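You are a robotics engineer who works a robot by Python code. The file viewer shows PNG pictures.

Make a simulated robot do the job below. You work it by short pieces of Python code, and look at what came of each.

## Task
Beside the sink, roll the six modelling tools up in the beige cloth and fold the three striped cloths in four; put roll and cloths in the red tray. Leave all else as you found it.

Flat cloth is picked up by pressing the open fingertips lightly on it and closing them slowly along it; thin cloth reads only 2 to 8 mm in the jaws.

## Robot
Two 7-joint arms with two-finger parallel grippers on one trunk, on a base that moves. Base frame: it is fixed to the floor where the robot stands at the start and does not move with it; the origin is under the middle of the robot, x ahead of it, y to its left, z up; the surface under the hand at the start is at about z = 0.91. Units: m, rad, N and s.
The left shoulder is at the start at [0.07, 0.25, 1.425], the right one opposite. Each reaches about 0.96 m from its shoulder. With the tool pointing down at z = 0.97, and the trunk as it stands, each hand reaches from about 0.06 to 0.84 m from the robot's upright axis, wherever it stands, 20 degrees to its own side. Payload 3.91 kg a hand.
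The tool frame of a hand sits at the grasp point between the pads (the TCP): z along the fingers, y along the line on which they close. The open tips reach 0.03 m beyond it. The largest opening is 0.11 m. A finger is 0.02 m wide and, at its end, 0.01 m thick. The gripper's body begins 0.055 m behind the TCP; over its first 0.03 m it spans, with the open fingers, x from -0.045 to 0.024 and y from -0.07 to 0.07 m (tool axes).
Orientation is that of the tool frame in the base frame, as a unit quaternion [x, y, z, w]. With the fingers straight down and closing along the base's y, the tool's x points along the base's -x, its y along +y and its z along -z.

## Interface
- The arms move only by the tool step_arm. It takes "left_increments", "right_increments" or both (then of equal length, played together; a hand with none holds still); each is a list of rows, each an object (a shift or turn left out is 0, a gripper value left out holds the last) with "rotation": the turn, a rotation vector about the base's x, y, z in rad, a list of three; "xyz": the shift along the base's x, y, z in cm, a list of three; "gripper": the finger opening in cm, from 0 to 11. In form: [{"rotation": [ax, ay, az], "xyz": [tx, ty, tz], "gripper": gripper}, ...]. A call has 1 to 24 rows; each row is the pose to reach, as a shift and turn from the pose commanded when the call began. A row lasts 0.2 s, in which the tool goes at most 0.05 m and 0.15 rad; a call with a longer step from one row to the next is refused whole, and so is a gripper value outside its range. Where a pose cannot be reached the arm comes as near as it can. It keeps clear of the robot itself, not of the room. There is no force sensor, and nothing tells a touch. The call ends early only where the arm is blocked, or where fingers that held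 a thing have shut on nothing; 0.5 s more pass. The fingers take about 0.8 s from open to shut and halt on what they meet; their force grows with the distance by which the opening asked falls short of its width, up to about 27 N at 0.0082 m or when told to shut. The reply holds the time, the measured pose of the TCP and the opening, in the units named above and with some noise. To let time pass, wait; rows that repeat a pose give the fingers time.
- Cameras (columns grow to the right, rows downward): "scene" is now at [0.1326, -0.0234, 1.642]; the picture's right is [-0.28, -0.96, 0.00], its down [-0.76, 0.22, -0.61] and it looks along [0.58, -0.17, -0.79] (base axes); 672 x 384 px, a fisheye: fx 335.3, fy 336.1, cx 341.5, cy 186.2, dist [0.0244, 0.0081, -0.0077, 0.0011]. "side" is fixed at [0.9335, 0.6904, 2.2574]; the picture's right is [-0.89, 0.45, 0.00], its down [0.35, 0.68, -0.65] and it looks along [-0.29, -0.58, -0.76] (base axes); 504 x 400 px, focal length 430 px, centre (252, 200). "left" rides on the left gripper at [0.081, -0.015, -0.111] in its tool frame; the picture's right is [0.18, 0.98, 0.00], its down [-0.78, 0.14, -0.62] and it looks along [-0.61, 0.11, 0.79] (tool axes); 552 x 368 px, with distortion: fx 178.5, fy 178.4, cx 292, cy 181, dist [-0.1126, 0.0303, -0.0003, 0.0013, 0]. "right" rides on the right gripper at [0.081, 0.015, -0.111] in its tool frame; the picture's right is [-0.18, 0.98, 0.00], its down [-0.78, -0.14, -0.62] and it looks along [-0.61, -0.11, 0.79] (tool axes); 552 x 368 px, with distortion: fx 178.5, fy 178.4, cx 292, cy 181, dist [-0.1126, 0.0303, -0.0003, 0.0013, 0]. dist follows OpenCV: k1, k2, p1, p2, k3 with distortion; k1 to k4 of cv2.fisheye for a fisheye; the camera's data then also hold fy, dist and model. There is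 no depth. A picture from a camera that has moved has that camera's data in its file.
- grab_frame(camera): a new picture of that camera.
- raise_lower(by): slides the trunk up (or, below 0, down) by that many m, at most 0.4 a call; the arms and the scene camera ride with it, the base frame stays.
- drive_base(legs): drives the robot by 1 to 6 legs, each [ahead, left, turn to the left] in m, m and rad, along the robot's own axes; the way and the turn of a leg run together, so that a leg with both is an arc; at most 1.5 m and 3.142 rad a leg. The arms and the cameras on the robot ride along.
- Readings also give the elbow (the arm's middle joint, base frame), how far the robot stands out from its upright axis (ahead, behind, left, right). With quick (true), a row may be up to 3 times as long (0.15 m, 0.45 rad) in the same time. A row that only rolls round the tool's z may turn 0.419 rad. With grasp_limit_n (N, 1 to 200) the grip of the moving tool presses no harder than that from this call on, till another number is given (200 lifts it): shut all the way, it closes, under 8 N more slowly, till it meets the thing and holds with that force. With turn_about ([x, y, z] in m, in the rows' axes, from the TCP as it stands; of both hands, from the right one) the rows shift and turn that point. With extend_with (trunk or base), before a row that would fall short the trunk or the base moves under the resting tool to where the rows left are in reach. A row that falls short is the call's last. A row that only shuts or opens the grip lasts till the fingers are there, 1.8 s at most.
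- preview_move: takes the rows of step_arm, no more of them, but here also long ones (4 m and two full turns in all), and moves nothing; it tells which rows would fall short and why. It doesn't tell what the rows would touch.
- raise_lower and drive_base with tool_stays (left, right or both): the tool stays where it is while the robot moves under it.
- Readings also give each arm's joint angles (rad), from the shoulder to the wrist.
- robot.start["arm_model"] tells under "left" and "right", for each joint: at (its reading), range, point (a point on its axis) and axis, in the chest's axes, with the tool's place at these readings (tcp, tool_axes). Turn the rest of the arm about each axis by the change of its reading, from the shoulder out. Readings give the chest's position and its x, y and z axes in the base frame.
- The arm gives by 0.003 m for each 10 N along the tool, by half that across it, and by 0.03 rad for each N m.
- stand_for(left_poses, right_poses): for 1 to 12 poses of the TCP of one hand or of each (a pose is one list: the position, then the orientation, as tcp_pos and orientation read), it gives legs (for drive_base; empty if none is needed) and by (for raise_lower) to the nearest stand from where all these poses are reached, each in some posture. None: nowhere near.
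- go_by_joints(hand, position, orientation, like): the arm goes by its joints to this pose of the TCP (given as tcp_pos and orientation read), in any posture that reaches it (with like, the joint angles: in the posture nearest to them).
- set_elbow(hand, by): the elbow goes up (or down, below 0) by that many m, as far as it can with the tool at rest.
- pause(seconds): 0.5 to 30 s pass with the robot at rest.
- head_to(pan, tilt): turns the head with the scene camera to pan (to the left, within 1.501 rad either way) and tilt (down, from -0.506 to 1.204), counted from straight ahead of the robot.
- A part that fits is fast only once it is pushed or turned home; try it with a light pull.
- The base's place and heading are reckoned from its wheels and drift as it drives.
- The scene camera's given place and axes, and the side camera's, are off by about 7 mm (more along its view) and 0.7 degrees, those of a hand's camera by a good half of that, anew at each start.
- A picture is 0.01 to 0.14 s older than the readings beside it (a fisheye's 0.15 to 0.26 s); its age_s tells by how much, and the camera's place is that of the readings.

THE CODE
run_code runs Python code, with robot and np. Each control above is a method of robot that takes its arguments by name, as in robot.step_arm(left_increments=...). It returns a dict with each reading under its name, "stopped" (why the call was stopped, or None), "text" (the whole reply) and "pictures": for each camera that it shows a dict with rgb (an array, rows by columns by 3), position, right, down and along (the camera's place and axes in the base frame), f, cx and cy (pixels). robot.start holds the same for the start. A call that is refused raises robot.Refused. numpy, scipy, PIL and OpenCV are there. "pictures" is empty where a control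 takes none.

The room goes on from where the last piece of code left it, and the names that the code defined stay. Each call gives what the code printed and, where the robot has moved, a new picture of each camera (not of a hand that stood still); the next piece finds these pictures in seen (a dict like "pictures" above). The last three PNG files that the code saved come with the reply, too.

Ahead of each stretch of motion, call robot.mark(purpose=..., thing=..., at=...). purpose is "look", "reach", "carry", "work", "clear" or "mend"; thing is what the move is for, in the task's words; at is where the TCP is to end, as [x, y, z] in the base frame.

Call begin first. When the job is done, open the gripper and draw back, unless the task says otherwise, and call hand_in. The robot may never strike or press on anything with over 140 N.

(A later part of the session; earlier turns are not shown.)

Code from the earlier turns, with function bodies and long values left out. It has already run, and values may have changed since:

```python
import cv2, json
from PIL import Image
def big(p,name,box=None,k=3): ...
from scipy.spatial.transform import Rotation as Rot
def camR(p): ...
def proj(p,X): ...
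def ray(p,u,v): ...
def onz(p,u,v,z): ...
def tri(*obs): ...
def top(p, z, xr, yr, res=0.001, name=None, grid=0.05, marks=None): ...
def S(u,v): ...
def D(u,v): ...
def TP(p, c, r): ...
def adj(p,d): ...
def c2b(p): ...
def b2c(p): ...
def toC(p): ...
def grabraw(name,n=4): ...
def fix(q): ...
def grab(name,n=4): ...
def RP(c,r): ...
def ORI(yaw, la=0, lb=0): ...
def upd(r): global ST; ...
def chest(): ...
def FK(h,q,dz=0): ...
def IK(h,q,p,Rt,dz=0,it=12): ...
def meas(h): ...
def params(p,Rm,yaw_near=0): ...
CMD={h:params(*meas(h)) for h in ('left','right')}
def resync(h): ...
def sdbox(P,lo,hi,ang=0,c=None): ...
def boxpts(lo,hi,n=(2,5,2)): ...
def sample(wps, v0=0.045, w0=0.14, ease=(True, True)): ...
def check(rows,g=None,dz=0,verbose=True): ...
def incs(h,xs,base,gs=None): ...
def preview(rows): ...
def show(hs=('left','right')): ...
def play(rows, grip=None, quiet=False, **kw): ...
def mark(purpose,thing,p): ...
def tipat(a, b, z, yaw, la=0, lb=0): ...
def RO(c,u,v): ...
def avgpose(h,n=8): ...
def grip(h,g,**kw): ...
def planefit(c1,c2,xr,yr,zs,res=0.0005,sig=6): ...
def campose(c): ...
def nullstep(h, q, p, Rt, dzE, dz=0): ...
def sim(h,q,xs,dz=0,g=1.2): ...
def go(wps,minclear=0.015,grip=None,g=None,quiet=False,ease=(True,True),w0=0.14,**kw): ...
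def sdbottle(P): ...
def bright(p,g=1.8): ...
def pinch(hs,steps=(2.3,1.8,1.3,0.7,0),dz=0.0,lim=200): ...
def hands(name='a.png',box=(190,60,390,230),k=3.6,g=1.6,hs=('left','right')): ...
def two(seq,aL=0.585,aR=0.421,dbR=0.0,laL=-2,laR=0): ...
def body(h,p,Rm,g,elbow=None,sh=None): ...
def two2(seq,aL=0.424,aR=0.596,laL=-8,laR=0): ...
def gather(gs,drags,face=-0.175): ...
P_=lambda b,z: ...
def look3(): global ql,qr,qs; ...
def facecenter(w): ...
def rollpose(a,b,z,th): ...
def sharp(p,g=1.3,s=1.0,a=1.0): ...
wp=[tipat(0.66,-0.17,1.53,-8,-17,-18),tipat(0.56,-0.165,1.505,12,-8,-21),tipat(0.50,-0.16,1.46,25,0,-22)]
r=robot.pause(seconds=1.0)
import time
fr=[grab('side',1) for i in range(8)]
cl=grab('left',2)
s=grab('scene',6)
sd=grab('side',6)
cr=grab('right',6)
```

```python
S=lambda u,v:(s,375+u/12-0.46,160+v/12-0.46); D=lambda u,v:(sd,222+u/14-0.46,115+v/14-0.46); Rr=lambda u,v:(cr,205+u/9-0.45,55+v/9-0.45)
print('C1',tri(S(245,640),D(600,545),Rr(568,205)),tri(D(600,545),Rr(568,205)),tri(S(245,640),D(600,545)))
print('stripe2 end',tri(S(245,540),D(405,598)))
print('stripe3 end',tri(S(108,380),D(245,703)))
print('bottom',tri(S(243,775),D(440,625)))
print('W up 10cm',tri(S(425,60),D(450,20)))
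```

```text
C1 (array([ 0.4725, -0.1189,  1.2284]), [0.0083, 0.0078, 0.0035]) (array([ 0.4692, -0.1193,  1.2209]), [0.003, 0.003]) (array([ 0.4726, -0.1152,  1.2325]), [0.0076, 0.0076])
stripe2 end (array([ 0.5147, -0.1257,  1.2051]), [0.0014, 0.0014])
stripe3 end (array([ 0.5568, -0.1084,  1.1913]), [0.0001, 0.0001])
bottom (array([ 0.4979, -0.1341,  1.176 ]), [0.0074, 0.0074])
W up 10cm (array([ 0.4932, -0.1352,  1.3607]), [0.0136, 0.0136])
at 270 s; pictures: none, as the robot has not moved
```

```python
def sidepose(tip,phi,pitch,yaw_near,roll=0):
    # fingers point along azimuth phi (deg from +a toward +b), pitched down; camera on top
    ph,pt=np.radians([phi,pitch]); z=np.array([np.cos(ph)*np.cos(pt),np.sin(ph)*np.cos(pt),-np.sin(pt)])
    x=np.array([0,0,1.])-z*z[2]; x/=np.linalg.norm(x); R=np.c_[x,np.cross(z,x),z]@Rot.from_euler('z',roll,degrees=True).as_matrix()
    return params(np.array(tip)-0.03*z,R,yaw_near)
for phi,pitch in ((-45,20),(-55,20),(-55,10),(-65,15)):
    G=sidepose((0.49,-0.128,1.228),phi,pitch,120); z=ORI(*G[3:])[:,2]; Pre=G.copy(); Pre[:3]-=0.06*z
    mid=(CMD['left']+Pre)/2; mid[:3]=[0.42,0.0,1.16]
    rows=sample({'left':[mid,Pre,G]}); print(phi,pitch,G.round(3)); check(rows,g=6); preview(rows)
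```

```text
-45 20 [ 4.7000e-01 -1.0800e-01  1.2380e+00  1.3500e+02 -4.9497e+01  4.9497e+01]
left rows 12 ik err 0.6114 lim 0.00 q [ 2.13 -0.4  -2.57  2.26 -2.86  1.35  2.82] elbow [0.419 0.056 1.678]
{('left', 'bottle'): (0.049, 'cam', 0)}
left hand would fall short: row 5, 6, 7, 8, 9, 10, 11, 12 (row 5: joint 5 at its end (1 is at the shoulder); short by 0.007 m and 0.052 rad; another posture of the arm reaches the last pose; with extend_with the robot looks for a place from which the rows are in reach)
-55 20 [ 4.7400e-01 -1.0500e-01  1.2380e+00  1.2500e+02 -4.0150e+01  5.7341e+01]
left rows 13 ik err 0.0001 lim 0.00 q [ 0.32  0.35 -0.93  2.22 -2.86  0.87  0.24] elbow [0.231 0.344 1.142]
{('left', 'bottle'): (0.047, 'body', 4)}
every row is in reach
-55 10 [ 4.7300e-01 -1.0400e-01  1.2330e+00  1.2500e+02 -4.5886e+01  6.5532e+01]
left rows 13 ik err 0.0024 lim 0.00 q [ 0.18  0.34 -0.86  2.18 -2.86  0.62  0.11] elbow [0.182 0.339 1.126]
{('left', 'bottle'): (0.047, 'body', 4)}
left hand would fall short: row 6, 7, 8, 9, 10, 11, 12 (row 6: joint 5 at its end (1 is at the shoulder); short by 0.015 m and 0.122 rad; another posture of the arm reaches the last pose; with extend_with the robot looks for a place from which the rows are in reach)
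-65 15 [ 4.7800e-01 -1.0200e-01  1.2360e+00  1.1500e+02 -3.1696e+01  6.7973e+01]
left rows 14 ik err 0.0002 lim 0.01 q [ 0.68  0.58 -1.28  2.16 -2.85  0.51  0.55] elbow [0.321 0.423 1.234]
{('left', 'bottle'): (0.041, 'body', 4)}
every row is in reach
at 270 s; pictures: scene, side
```

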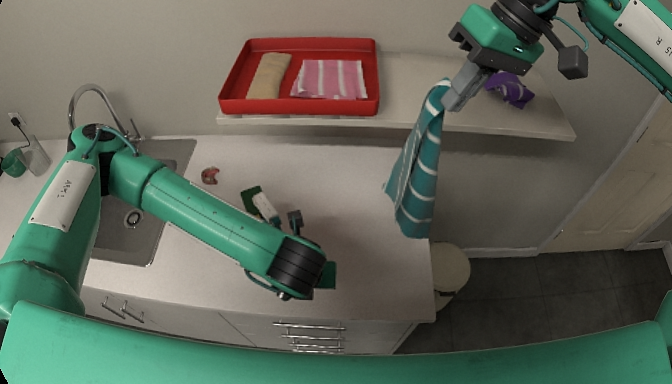

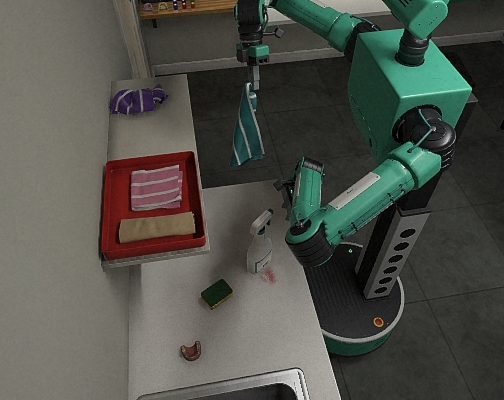

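```python
G=sidepose((0.51,-0.118,1.23),-72,22,120); z=ORI(*G[3:])[:,2]; Pre=G.copy(); Pre[:3]-=0.075*z
mid=(CMD['left']+Pre)/2; mid[:3]=[0.42,0.0,1.185]
Rn=tipat(0.50,-0.16,1.46,-20,0,-22); Rm=(CMD['right']+Rn)/2
rows=sample({'left':[mid,Pre],'right':[Rm,Rn]}); print(Pre.round(3)); check(rows,g=6); r=preview(rows)
```

```text
[ 4.8000e-01 -2.5000e-02  1.2690e+00  1.0800e+02 -2.1013e+01  6.4672e+01]
left rows 13 ik err 0.0000 lim 0.07 q [ 1.3   0.82 -1.78  2.25 -2.79  0.29  0.88] elbow [0.375 0.501 1.419]
right rows 13 ik err 0.0001 lim 0.45 q [ 1.89  0.89 -1.48  2.06 -1.1   1.41 -1.57] elbow [ 0.359 -0.576  1.585]
{('left', 'bottle'): (0.045, 'body', 3)}
every row is in reach
at 270 s; pictures: scene, side
```

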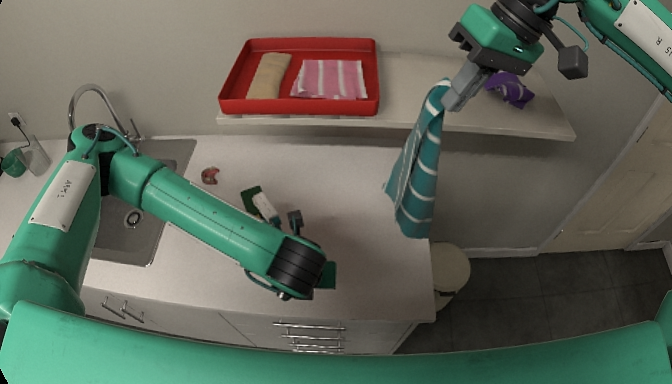

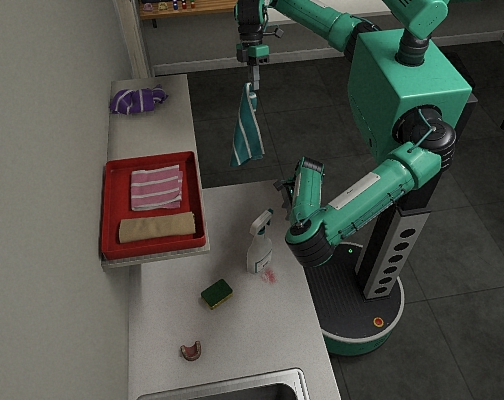

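```python
mark('reach','teal striped cloth',Pre); play(rows,grip={'left':{2:6.0}})
time.sleep(2)
s=grab('scene',3); sd=grab('side',3); cl=grab('left',3)
big(sharp(s,1.4),'a.png',(340,140,460,260),8); big(sharp(sd,1.5),'b.png',(215,110,295,190),11); big(sharp(cl,1.9),'c.png',(190,20,400,220),4.5)
```

```text
left at [ 0.4795 -0.0251  1.2703] [107.9 -21.1  64.8] err mm [-0.4  0.3  1. ] w 0.0595 elbow [0.368 0.504 1.41 ] q [ 1.26  0.83 -1.74  2.26 -2.73  0.31  0.8 ]
right at [ 0.4983 -0.1721  1.489 ] [-20.2  -0.2 -22. ] err mm [-1.7 -0.9  1.2] w 0.0019 elbow [ 0.355 -0.578  1.588] q [ 1.9   0.9  -1.48  2.08 -1.09  1.4  -1.56]
t 272.9 chest z 1.499
at 274 s; pictures: scene, right, left, side, a.png, b.png, c.png
```

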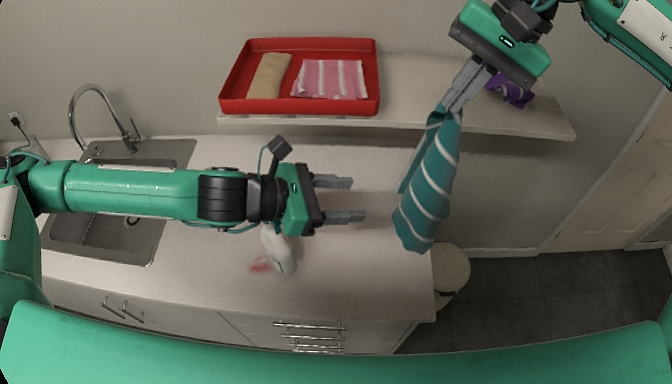

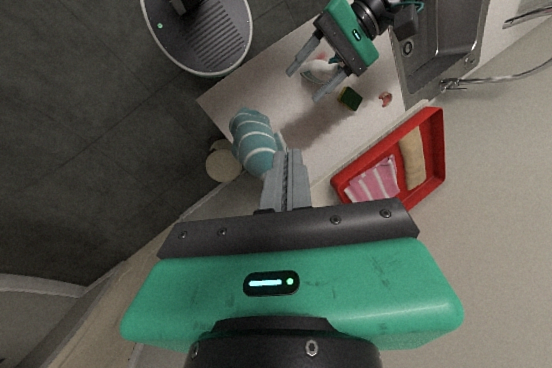

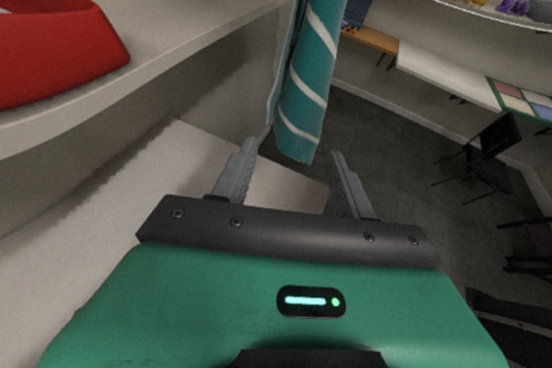

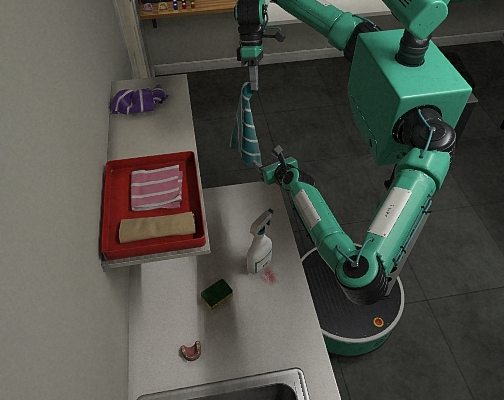

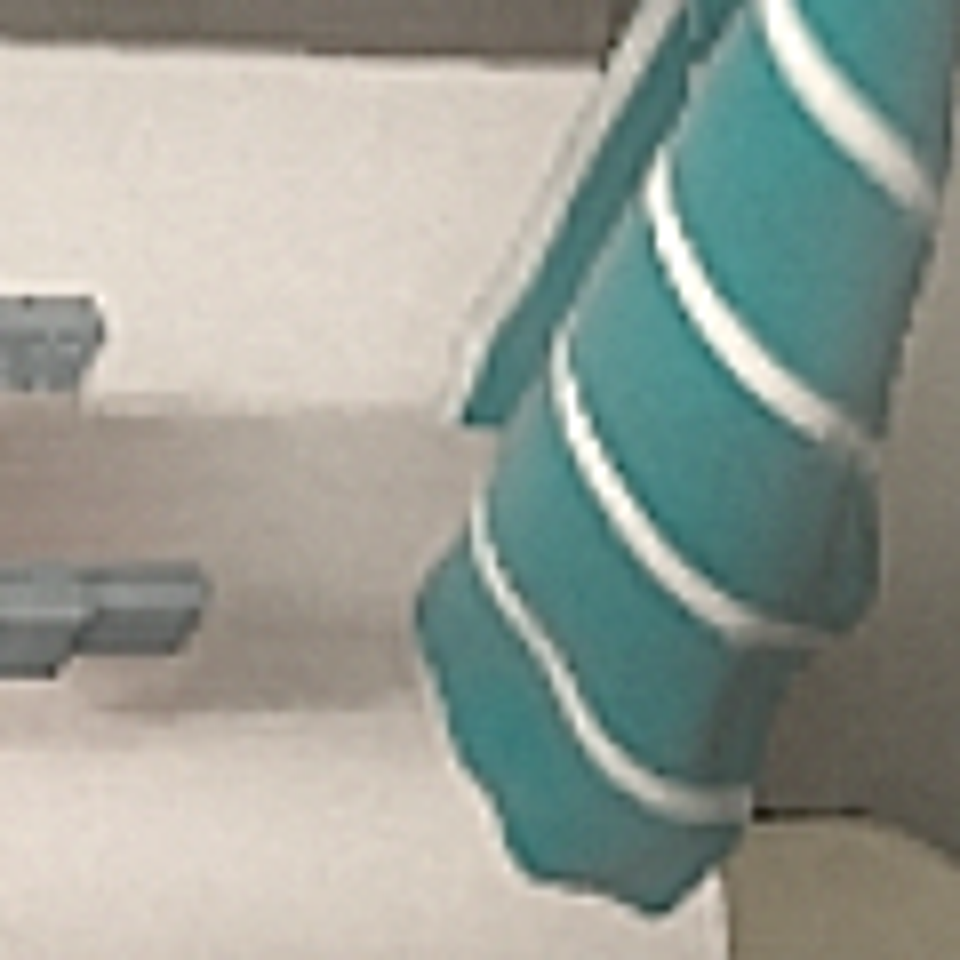

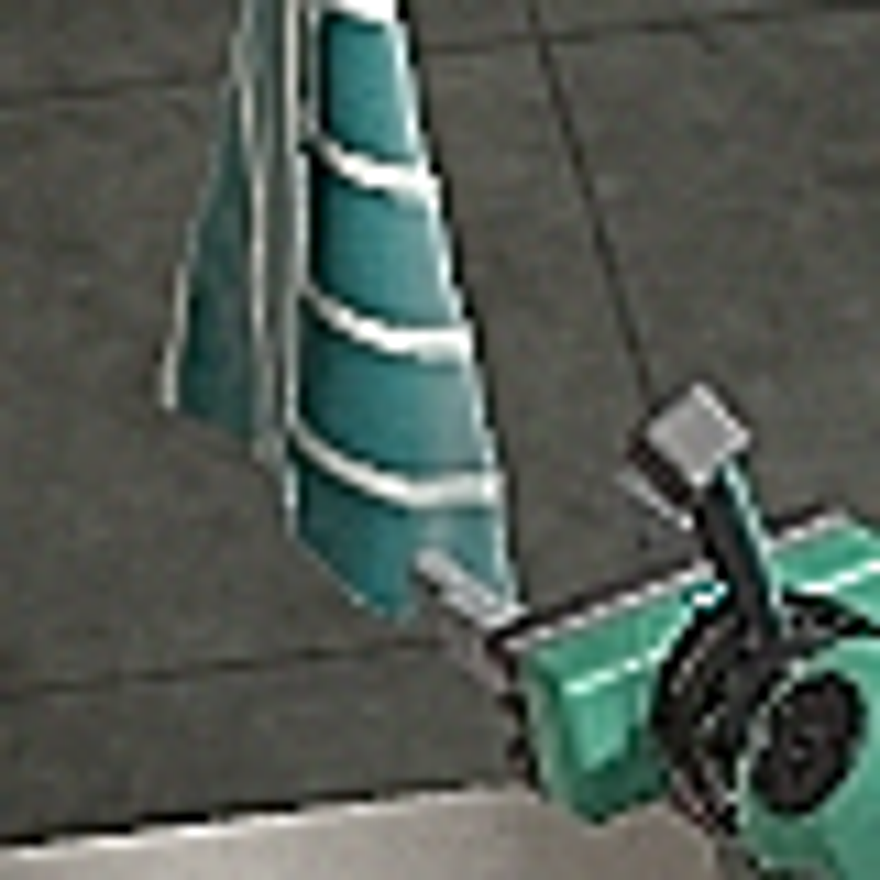

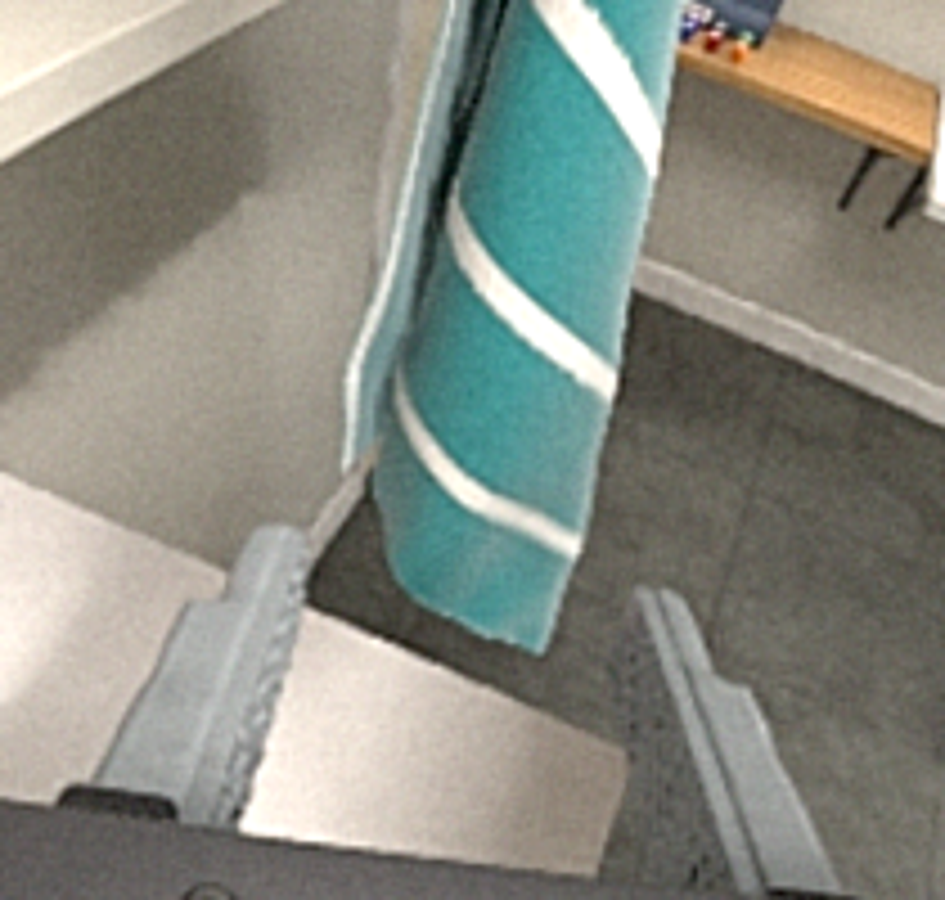

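```python
s=grab('scene',4); sd=grab('side',4); cl=grab('left',4)
big(sharp(s,1.4),'a.png',(340,140,460,260),8); big(sharp(cl,1.9),'c.png',(190,20,400,220),4.5)
S=lambda u,v:(s,340+u/8-0.44,140+v/8-0.44); D=lambda u,v:(sd,215+u/11-0.45,110+v/11-0.45); Lc=lambda u,v:(cl,190+u/4.5-0.39,20+v/4.5-0.39)
print('C1',tri(S(450,422),Lc(345,472),D(290,535)),tri(S(450,422),Lc(345,472)))
print('cone stripe6 left',tri(S(478,510),Lc(398,385),D(298,432)))
print('cone stripe5 left',tri(S(560,340),Lc(452,205),D(305,295)))
print('W kink',tri(S(468,350),Lc(350,370)))
```

```text
C1 (array([ 0.5481, -0.1294,  1.1999]), [0.001, 0.0022, 0.0016]) (array([ 0.551 , -0.1312,  1.1959]), [0.0, 0.0])
cone stripe6 left (array([ 0.5335, -0.1433,  1.2186]), [0.0218, 0.0106, 0.0118])
cone stripe5 left (array([ 0.5316, -0.1495,  1.2746]), [0.0142, 0.0066, 0.0079])
W kink (array([ 0.5492, -0.131 ,  1.2323]), [0.0035, 0.0035])
at 274 s; pictures: a.png, c.png
```

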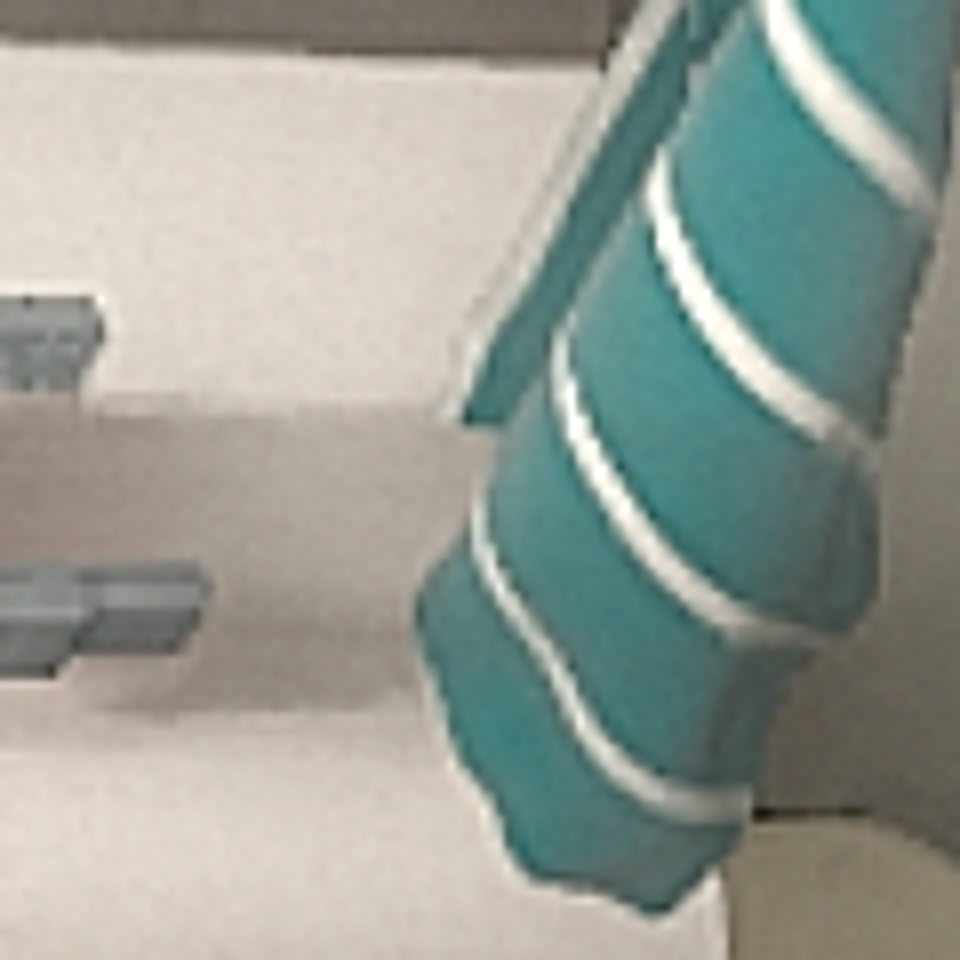

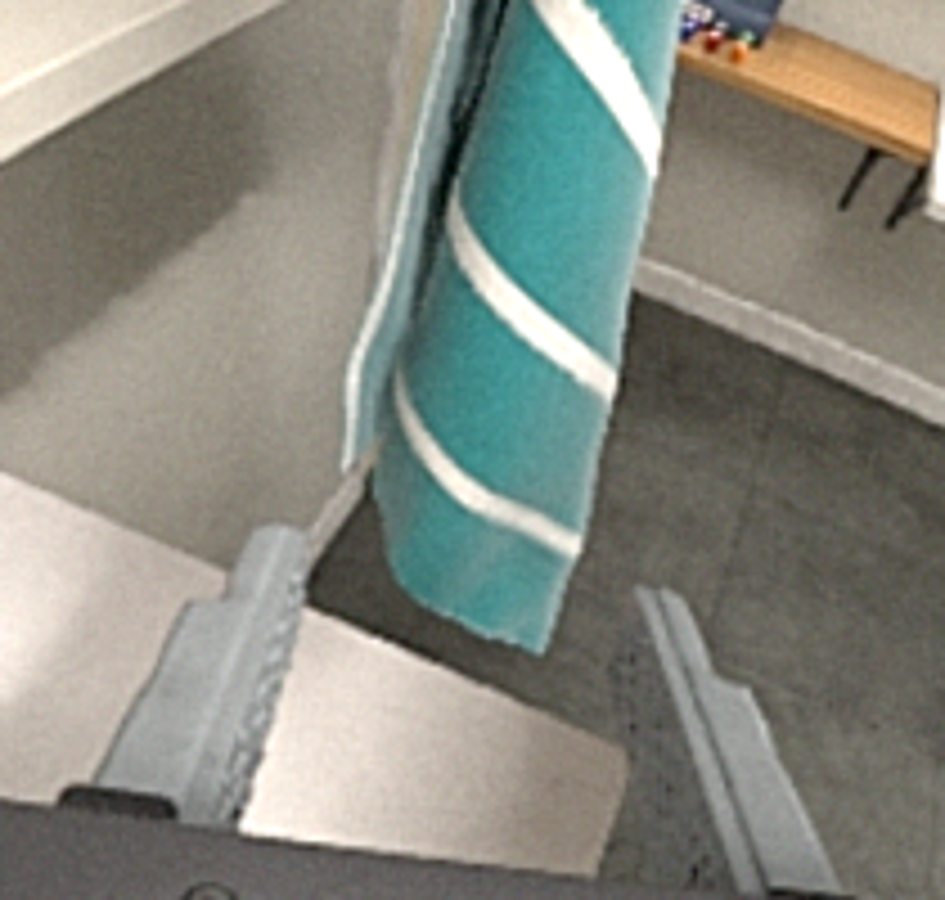

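```python
zt=ORI(*CMD['left'][3:])[:,2]; nn=np.array([0.951,0.309,0]); E=np.array([0.549,-0.130,1.212])
def lp(d,off=0.010): return sidepose(E+d*zt+off*nn,-72,22,120)
P=lp(-0.014); mark('reach','teal striped cloth',P)
go({'left':[(CMD['left']+P)/2+[0.008,0.003,0,0,0,0],P],'v':[0.03,0.02]},grip={'left':{0:3.0}})
cl=grab('left',4); s=grab('scene',3)
big(sharp(cl,1.9),'c.png',(220,60,360,200),7); big(sharp(s,1.4),'a.png',(340,140,460,260),8)
```

```text
left rows 6 ik err 0.0001 lim 0.13 q [ 1.25  0.6  -1.75  1.96 -2.73  0.23  0.82] elbow [0.422 0.432 1.389]
{}
left at [ 0.5458 -0.0885  1.2289] [108.2 -21.2  64.7] err mm [-0.1 -0.4  0.4] w 0.0305 elbow [0.405 0.437 1.357] q [ 1.14  0.62 -1.62  1.98 -2.49  0.29  0.51]
t 275.6 chest z 1.4995
at 276 s; pictures: scene, left, side, c.png, a.png
```

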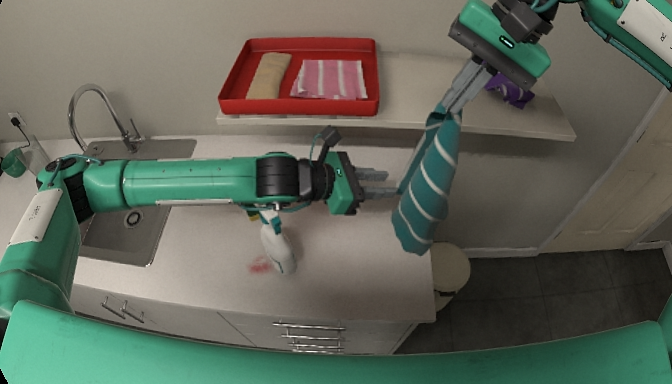

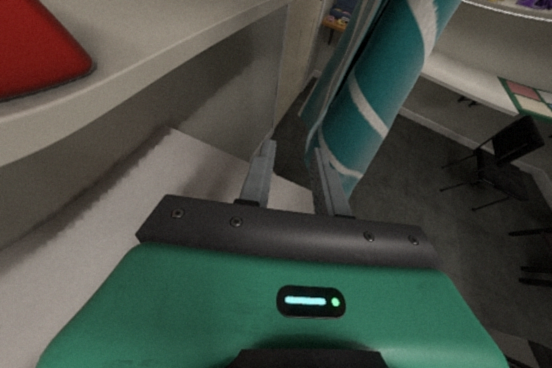

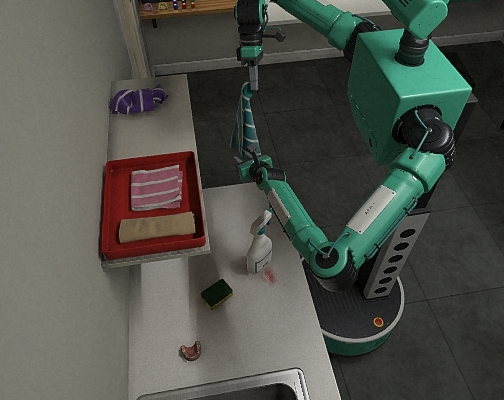

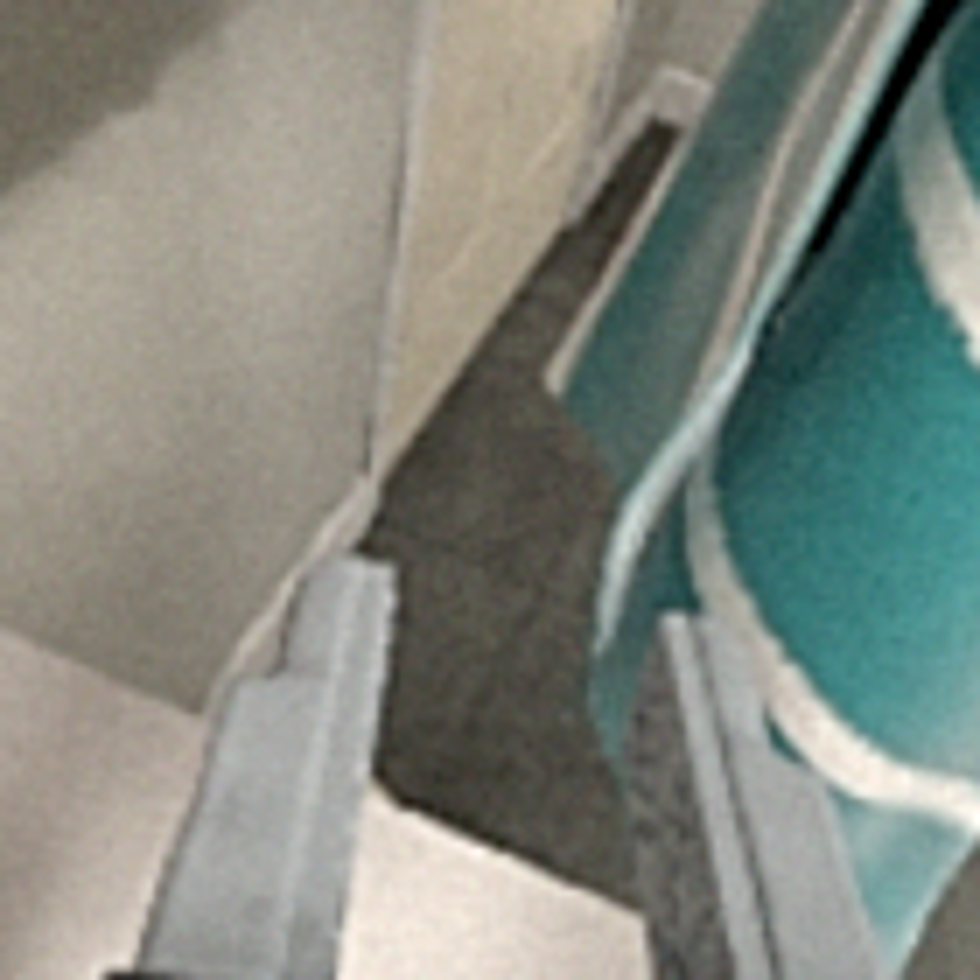

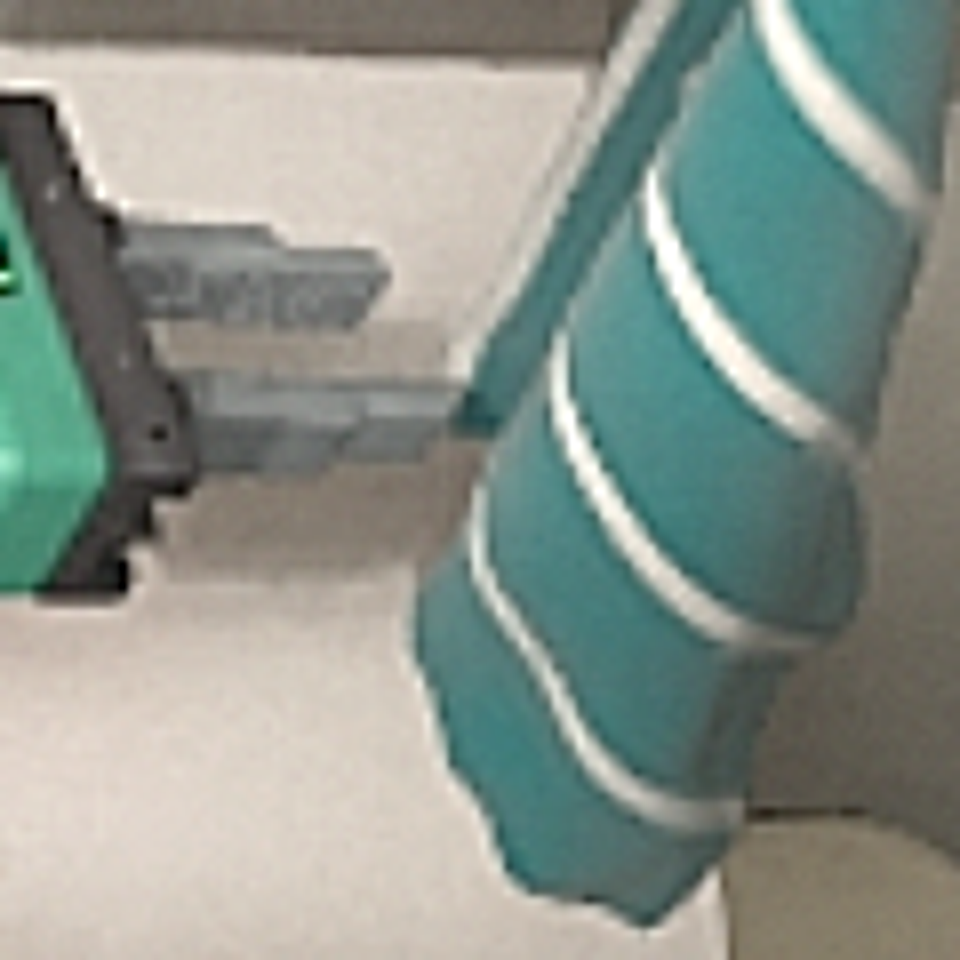

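```python
S=lambda u,v:(s,340+u/8-0.44,140+v/8-0.44); Lc=lambda u,v:(cl,220+u/7-0.43,60+v/7-0.43)
p,Rm=meas('left')
for nm,X in (('C1',tri(S(452,428),Lc(602,655))),('kink',tri(S(466,350),Lc(632,515)))): print(nm,X,'tool',(Rm.T@(X[0]-p)).round(4))
im=cv2.resize(sharp(cl,1.9)['rgb'][60:200,220:360],None,fx=7,fy=7,interpolation=cv2.INTER_CUBIC)
for d in (0,0.014,0.036):
    for y0,y1 in ((0.015,0.025),(-0.015,-0.025)):
        Q=np.array([[0.01,y0,0.03+d],[0.01,y1,0.03+d],[-0.01,y1,0.03+d],[-0.01,y0,0.03+d]])@Rm.T+p
        uv=(proj(cl,Q)-[220,60]+0.43)*7; cv2.polylines(im,[uv.astype(np.int32)],True,(255,0,0) if d else (255,255,0),1)
Image.fromarray(im).save('a.png')
```

```text
C1 (array([ 0.5442, -0.131 ,  1.2048]), [0.0008, 0.0008]) tool [-0.0074  0.0148  0.046 ]
kink (array([ 0.5468, -0.1306,  1.2319]), [0.0008, 0.0008]) tool [0.0178 0.0122 0.0362]
at 276 s; pictures: a.png
```

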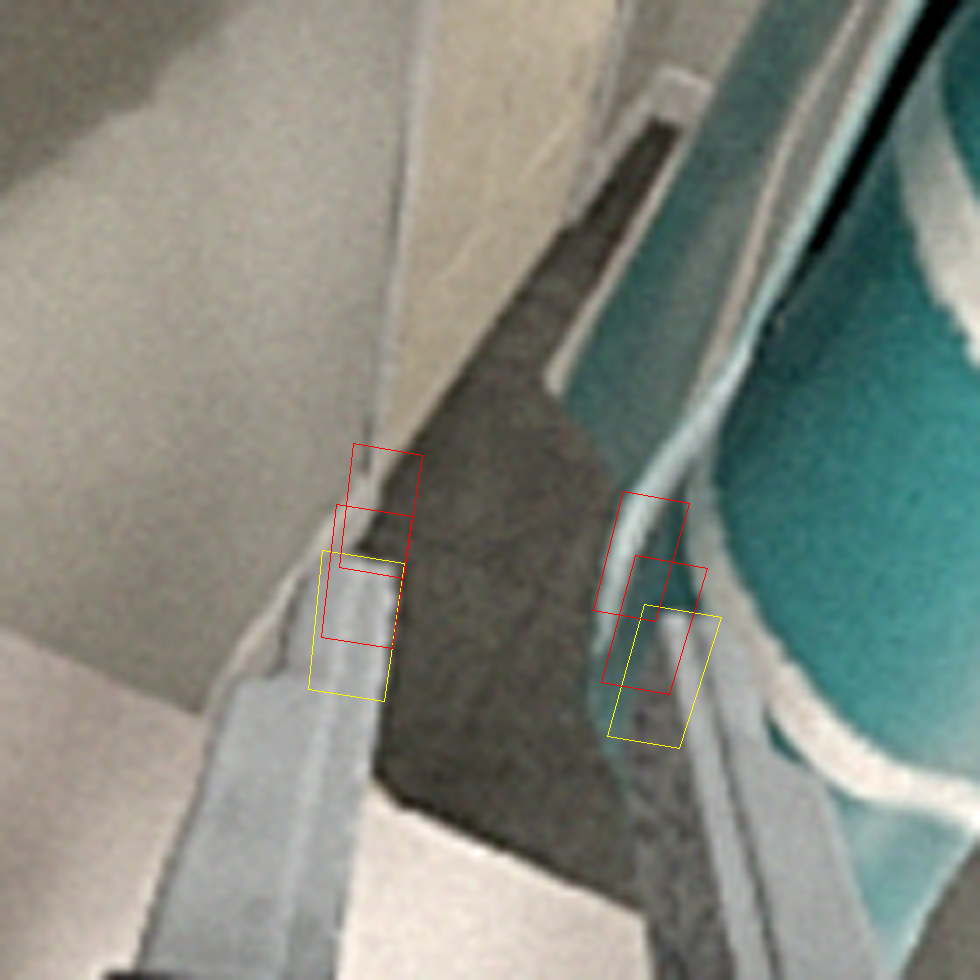

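```python
Rc_=ORI(*CMD['left'][3:]); P1=CMD['left'].copy(); P1[:3]+=Rc_@[0.002,0.0025,0.010]; P2=CMD['left'].copy(); P2[:3]+=Rc_@[0.003,0.002,0.034]
mark('reach','teal striped cloth',P2); go({'left':[P1,P2],'v':[0.012,0.014]})
cl=grab('left',3); s=grab('scene',3)
big(sharp(cl,1.9),'c.png',(220,60,380,220),6); big(sharp(s,1.4),'a.png',(340,140,460,260),8)
```

```text
left rows 4 ik err 0.0002 lim 0.36 q [ 1.12  0.53 -1.61  1.89 -2.5   0.3   0.51] elbow [0.419 0.405 1.344]
{}
left at [ 0.554  -0.1202  1.2191] [108.2 -21.2  64.7] err mm [-0.1 -0.4  0.6] w 0.0305 elbow [0.415 0.407 1.339] q [ 1.1   0.53 -1.59  1.91 -2.5   0.32  0.5 ]
t 276.9 chest z 1.4995
at 278 s; pictures: scene, left, side, c.png, a.png
```

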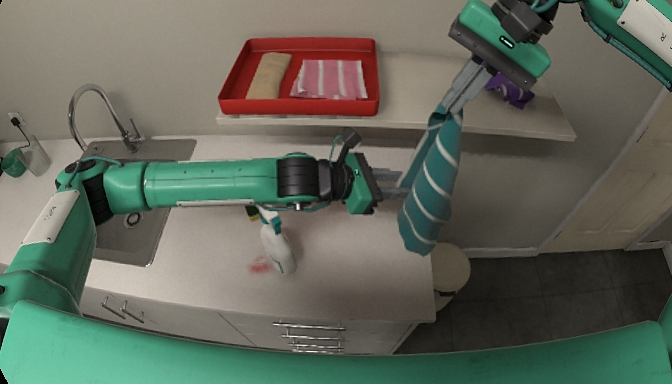

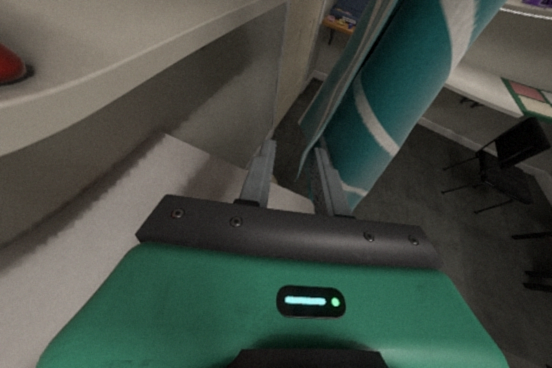

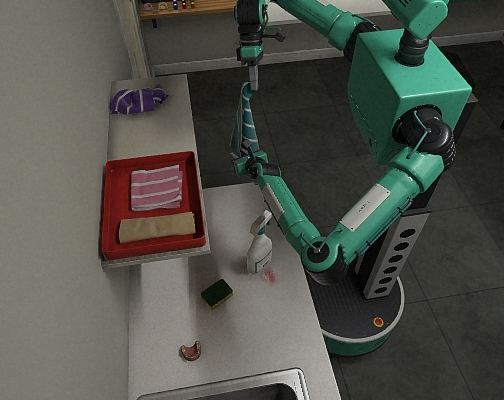

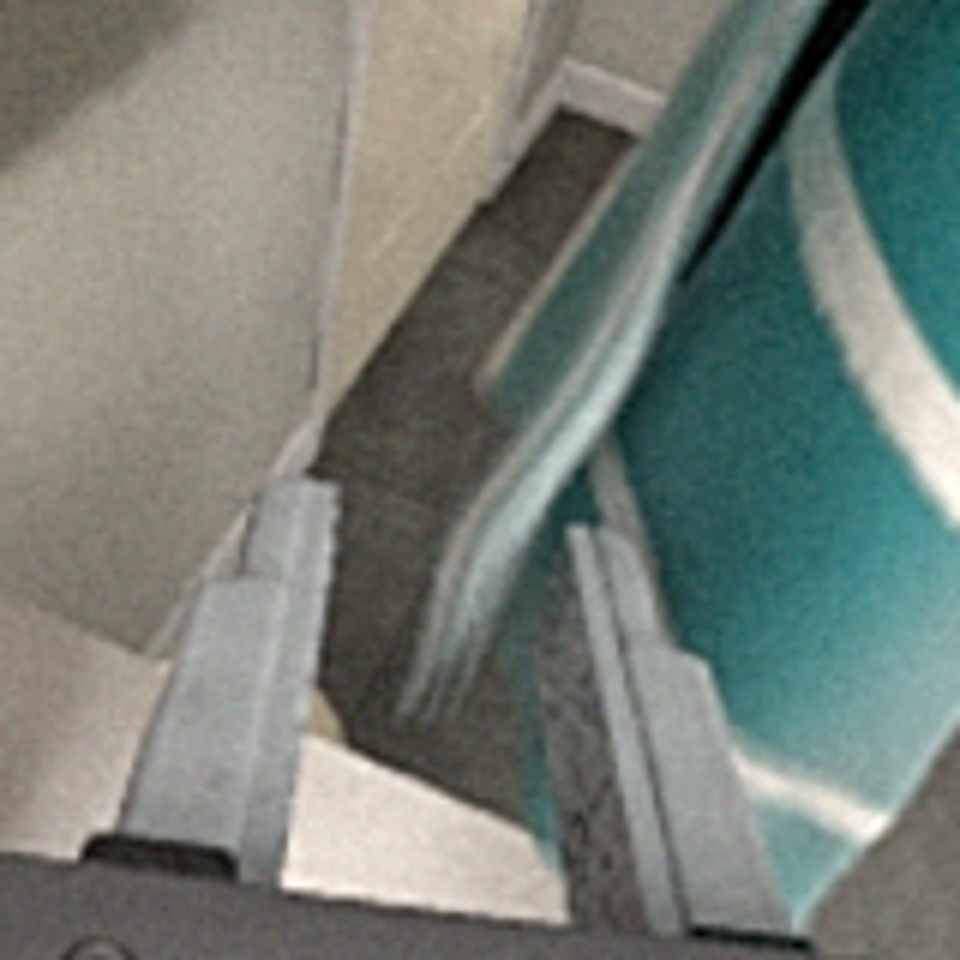

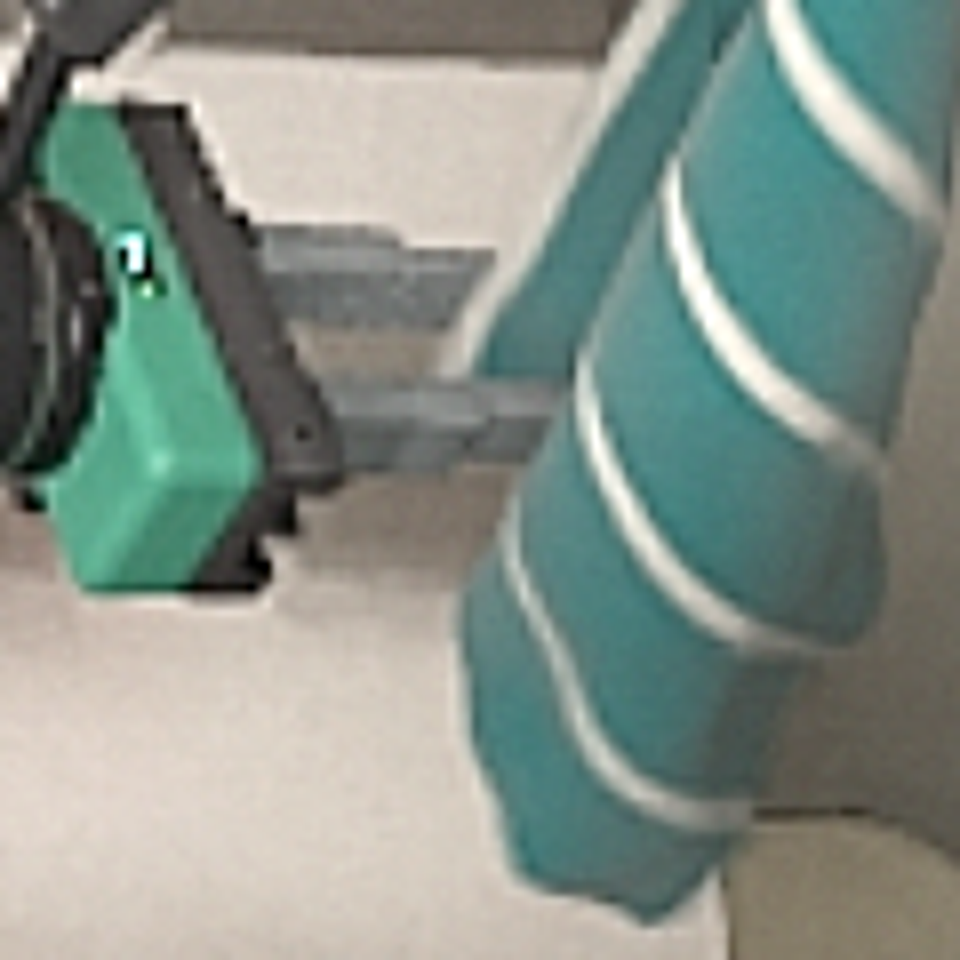

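```python
mark('work','teal striped cloth',CMD['left']); grip('left',0)
cl=grab('left',2); s=grab('scene',2)
big(sharp(cl,1.9),'c.png',(220,60,380,220),6); big(sharp(s,1.4),'a.png',(340,140,460,260),8)
```

```text
grip [0.0019] None
at 279 s; pictures: scene, left, side, c.png, a.png
```

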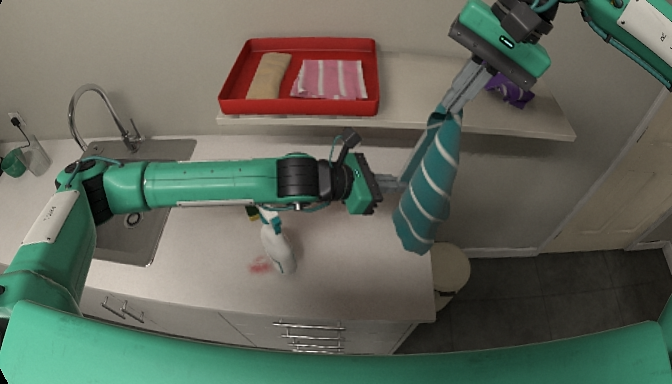

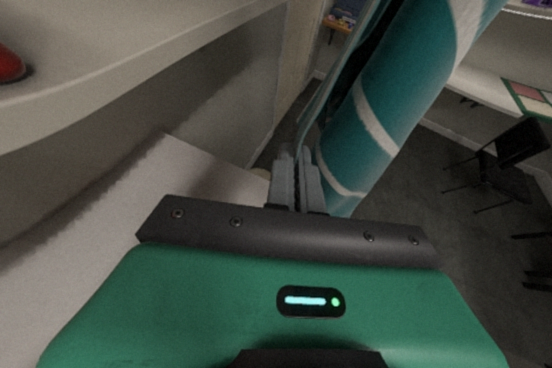

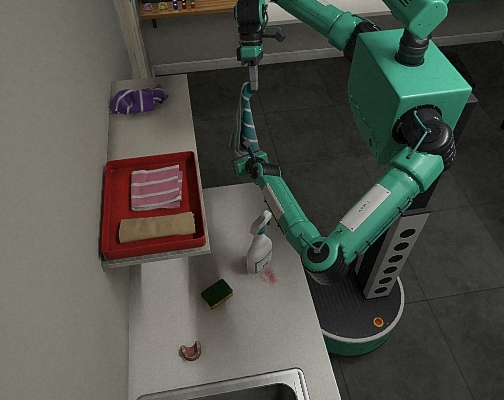

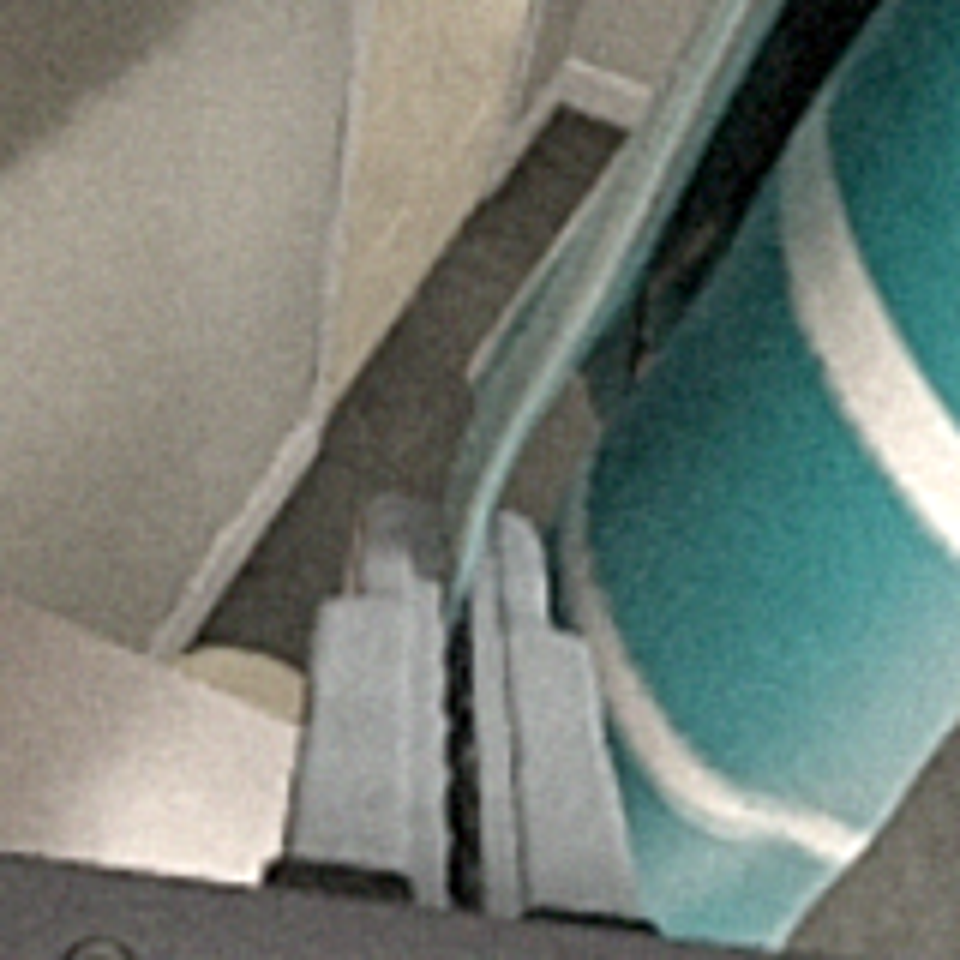

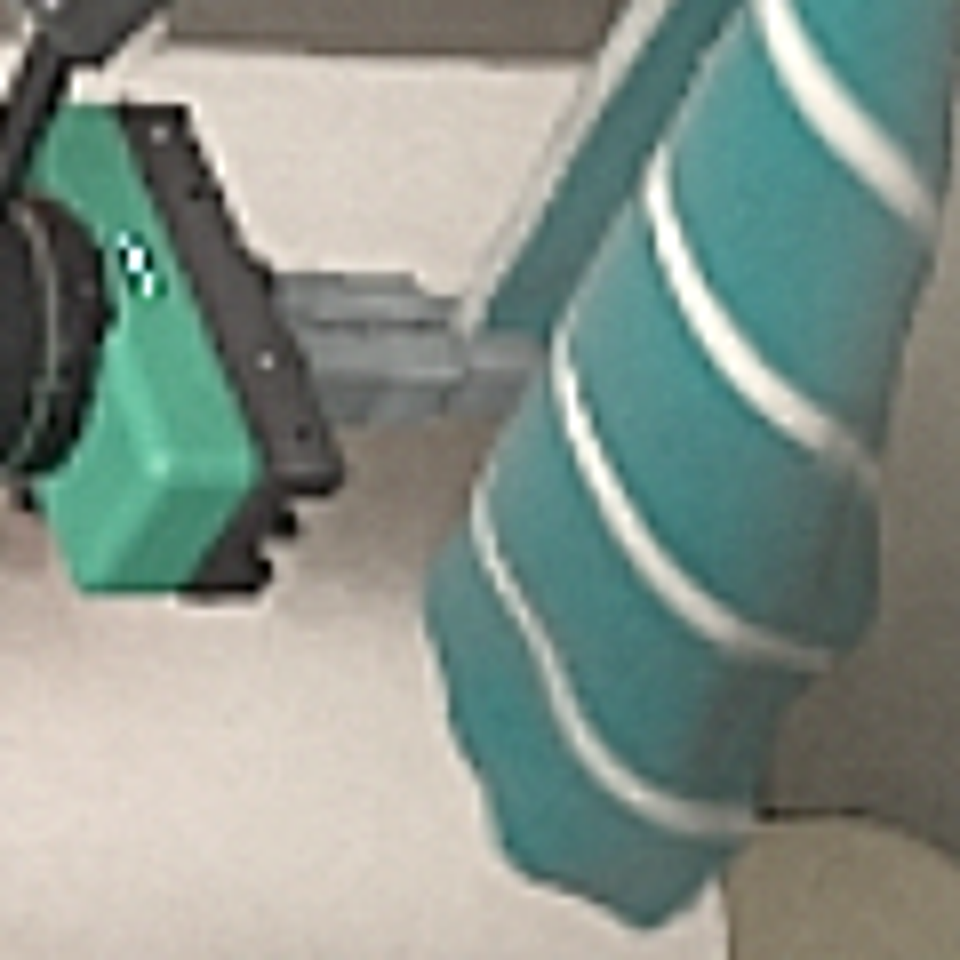

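```python
Lh=tipat(0.46,0.034,1.275,92,-10,14); Rh=tipat(0.46,-0.224,1.275,55,-10,-14)
Lm=tipat(0.515,-0.03,1.245,100,-16,42); Rm_=tipat(0.48,-0.215,1.385,18,-5,-19)
rows=sample({'left':[Lm,Lh],'right':[Rm_,Rh],'v':[0.03,0.03]}); res=check(rows); print(res['arms']); r=preview(rows)
tipof=lambda x:x[:3]+0.03*ORI(*x[3:])[:,2]
print([round(float(np.linalg.norm(tipof(a)-tipof(b))),3) for a,b in zip(rows['left'],rows['right'])])
```

```text
left rows 11 ik err 0.0000 lim 0.20 q [ 1.9   0.62 -1.97  2.31 -1.72  1.02  0.18] elbow [0.42  0.439 1.602]
right rows 11 ik err 0.0000 lim 0.12 q [ 1.58  1.11 -1.64  2.39 -1.71  1.25 -2.79] elbow [ 0.302 -0.627  1.501]
{}
(0.141, 'cam', 'tip', 0)
every row is in reach
[0.252, 0.241, 0.236, 0.234, 0.235, 0.235, 0.236, 0.24, 0.246, 0.254, 0.258]
at 280 s; pictures: scene, side
```

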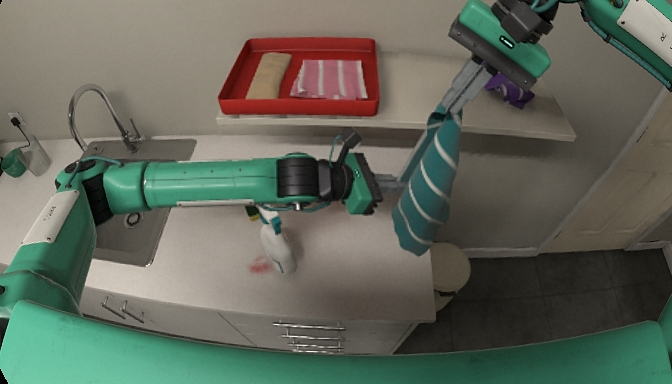

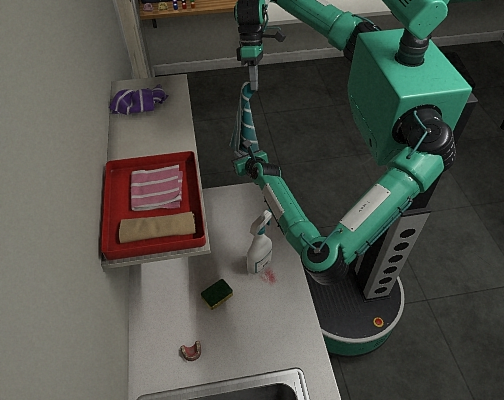

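```python
Lh=tipat(0.455,0.028,1.275,92,-3,14); Rh=tipat(0.455,-0.226,1.275,55,-3,-14)
rows=sample({'left':[Lm,Lh],'right':[Rm_,Rh],'v':[0.025,0.025]}); res=check(rows); r=preview(rows); assert 'every row' in r['text']
mark('work','teal striped cloth',Lh); play(rows); time.sleep(1.5)
s=grab('scene',2); sd=grab('side',2)
big(sharp(s,1.4),'a.png',(270,130,530,330),4.5); big(sharp(sd,1.5),'b.png',(210,90,330,250),6); hands('c.png',box=(150,0,430,230),k=2.6);
```

```text
left rows 12 ik err 0.0000 lim 0.26 q [ 1.89  0.6  -1.95  2.25 -1.54  1.01  0.06] elbow [0.424 0.434 1.6  ]
right rows 12 ik err 0.0000 lim 0.15 q [ 1.58  1.09 -1.62  2.33 -1.57  1.29 -2.86] elbow [ 0.308 -0.624  1.501]
{}
every row is in reach
left at [0.4532 0.0351 1.305 ] [92.4 -2.8 14.1] err mm [-0.3 -0.2  0.9] w 0.0019 elbow [0.422 0.435 1.603] q [ 1.9   0.61 -1.95  2.26 -1.54  1.01  0.08]
right at [ 0.4518 -0.2348  1.3051] [ 54.5  -2.9 -14.3] err mm [-1.7 -1.6  1. ] w 0.0019 elbow [ 0.304 -0.626  1.5  ] q [ 1.58  1.1  -1.61  2.35 -1.57  1.3  -2.84]
t 283.0 chest z 1.4996
at 286 s; pictures: scene, right, left, side, a.png, b.png, c.png
```

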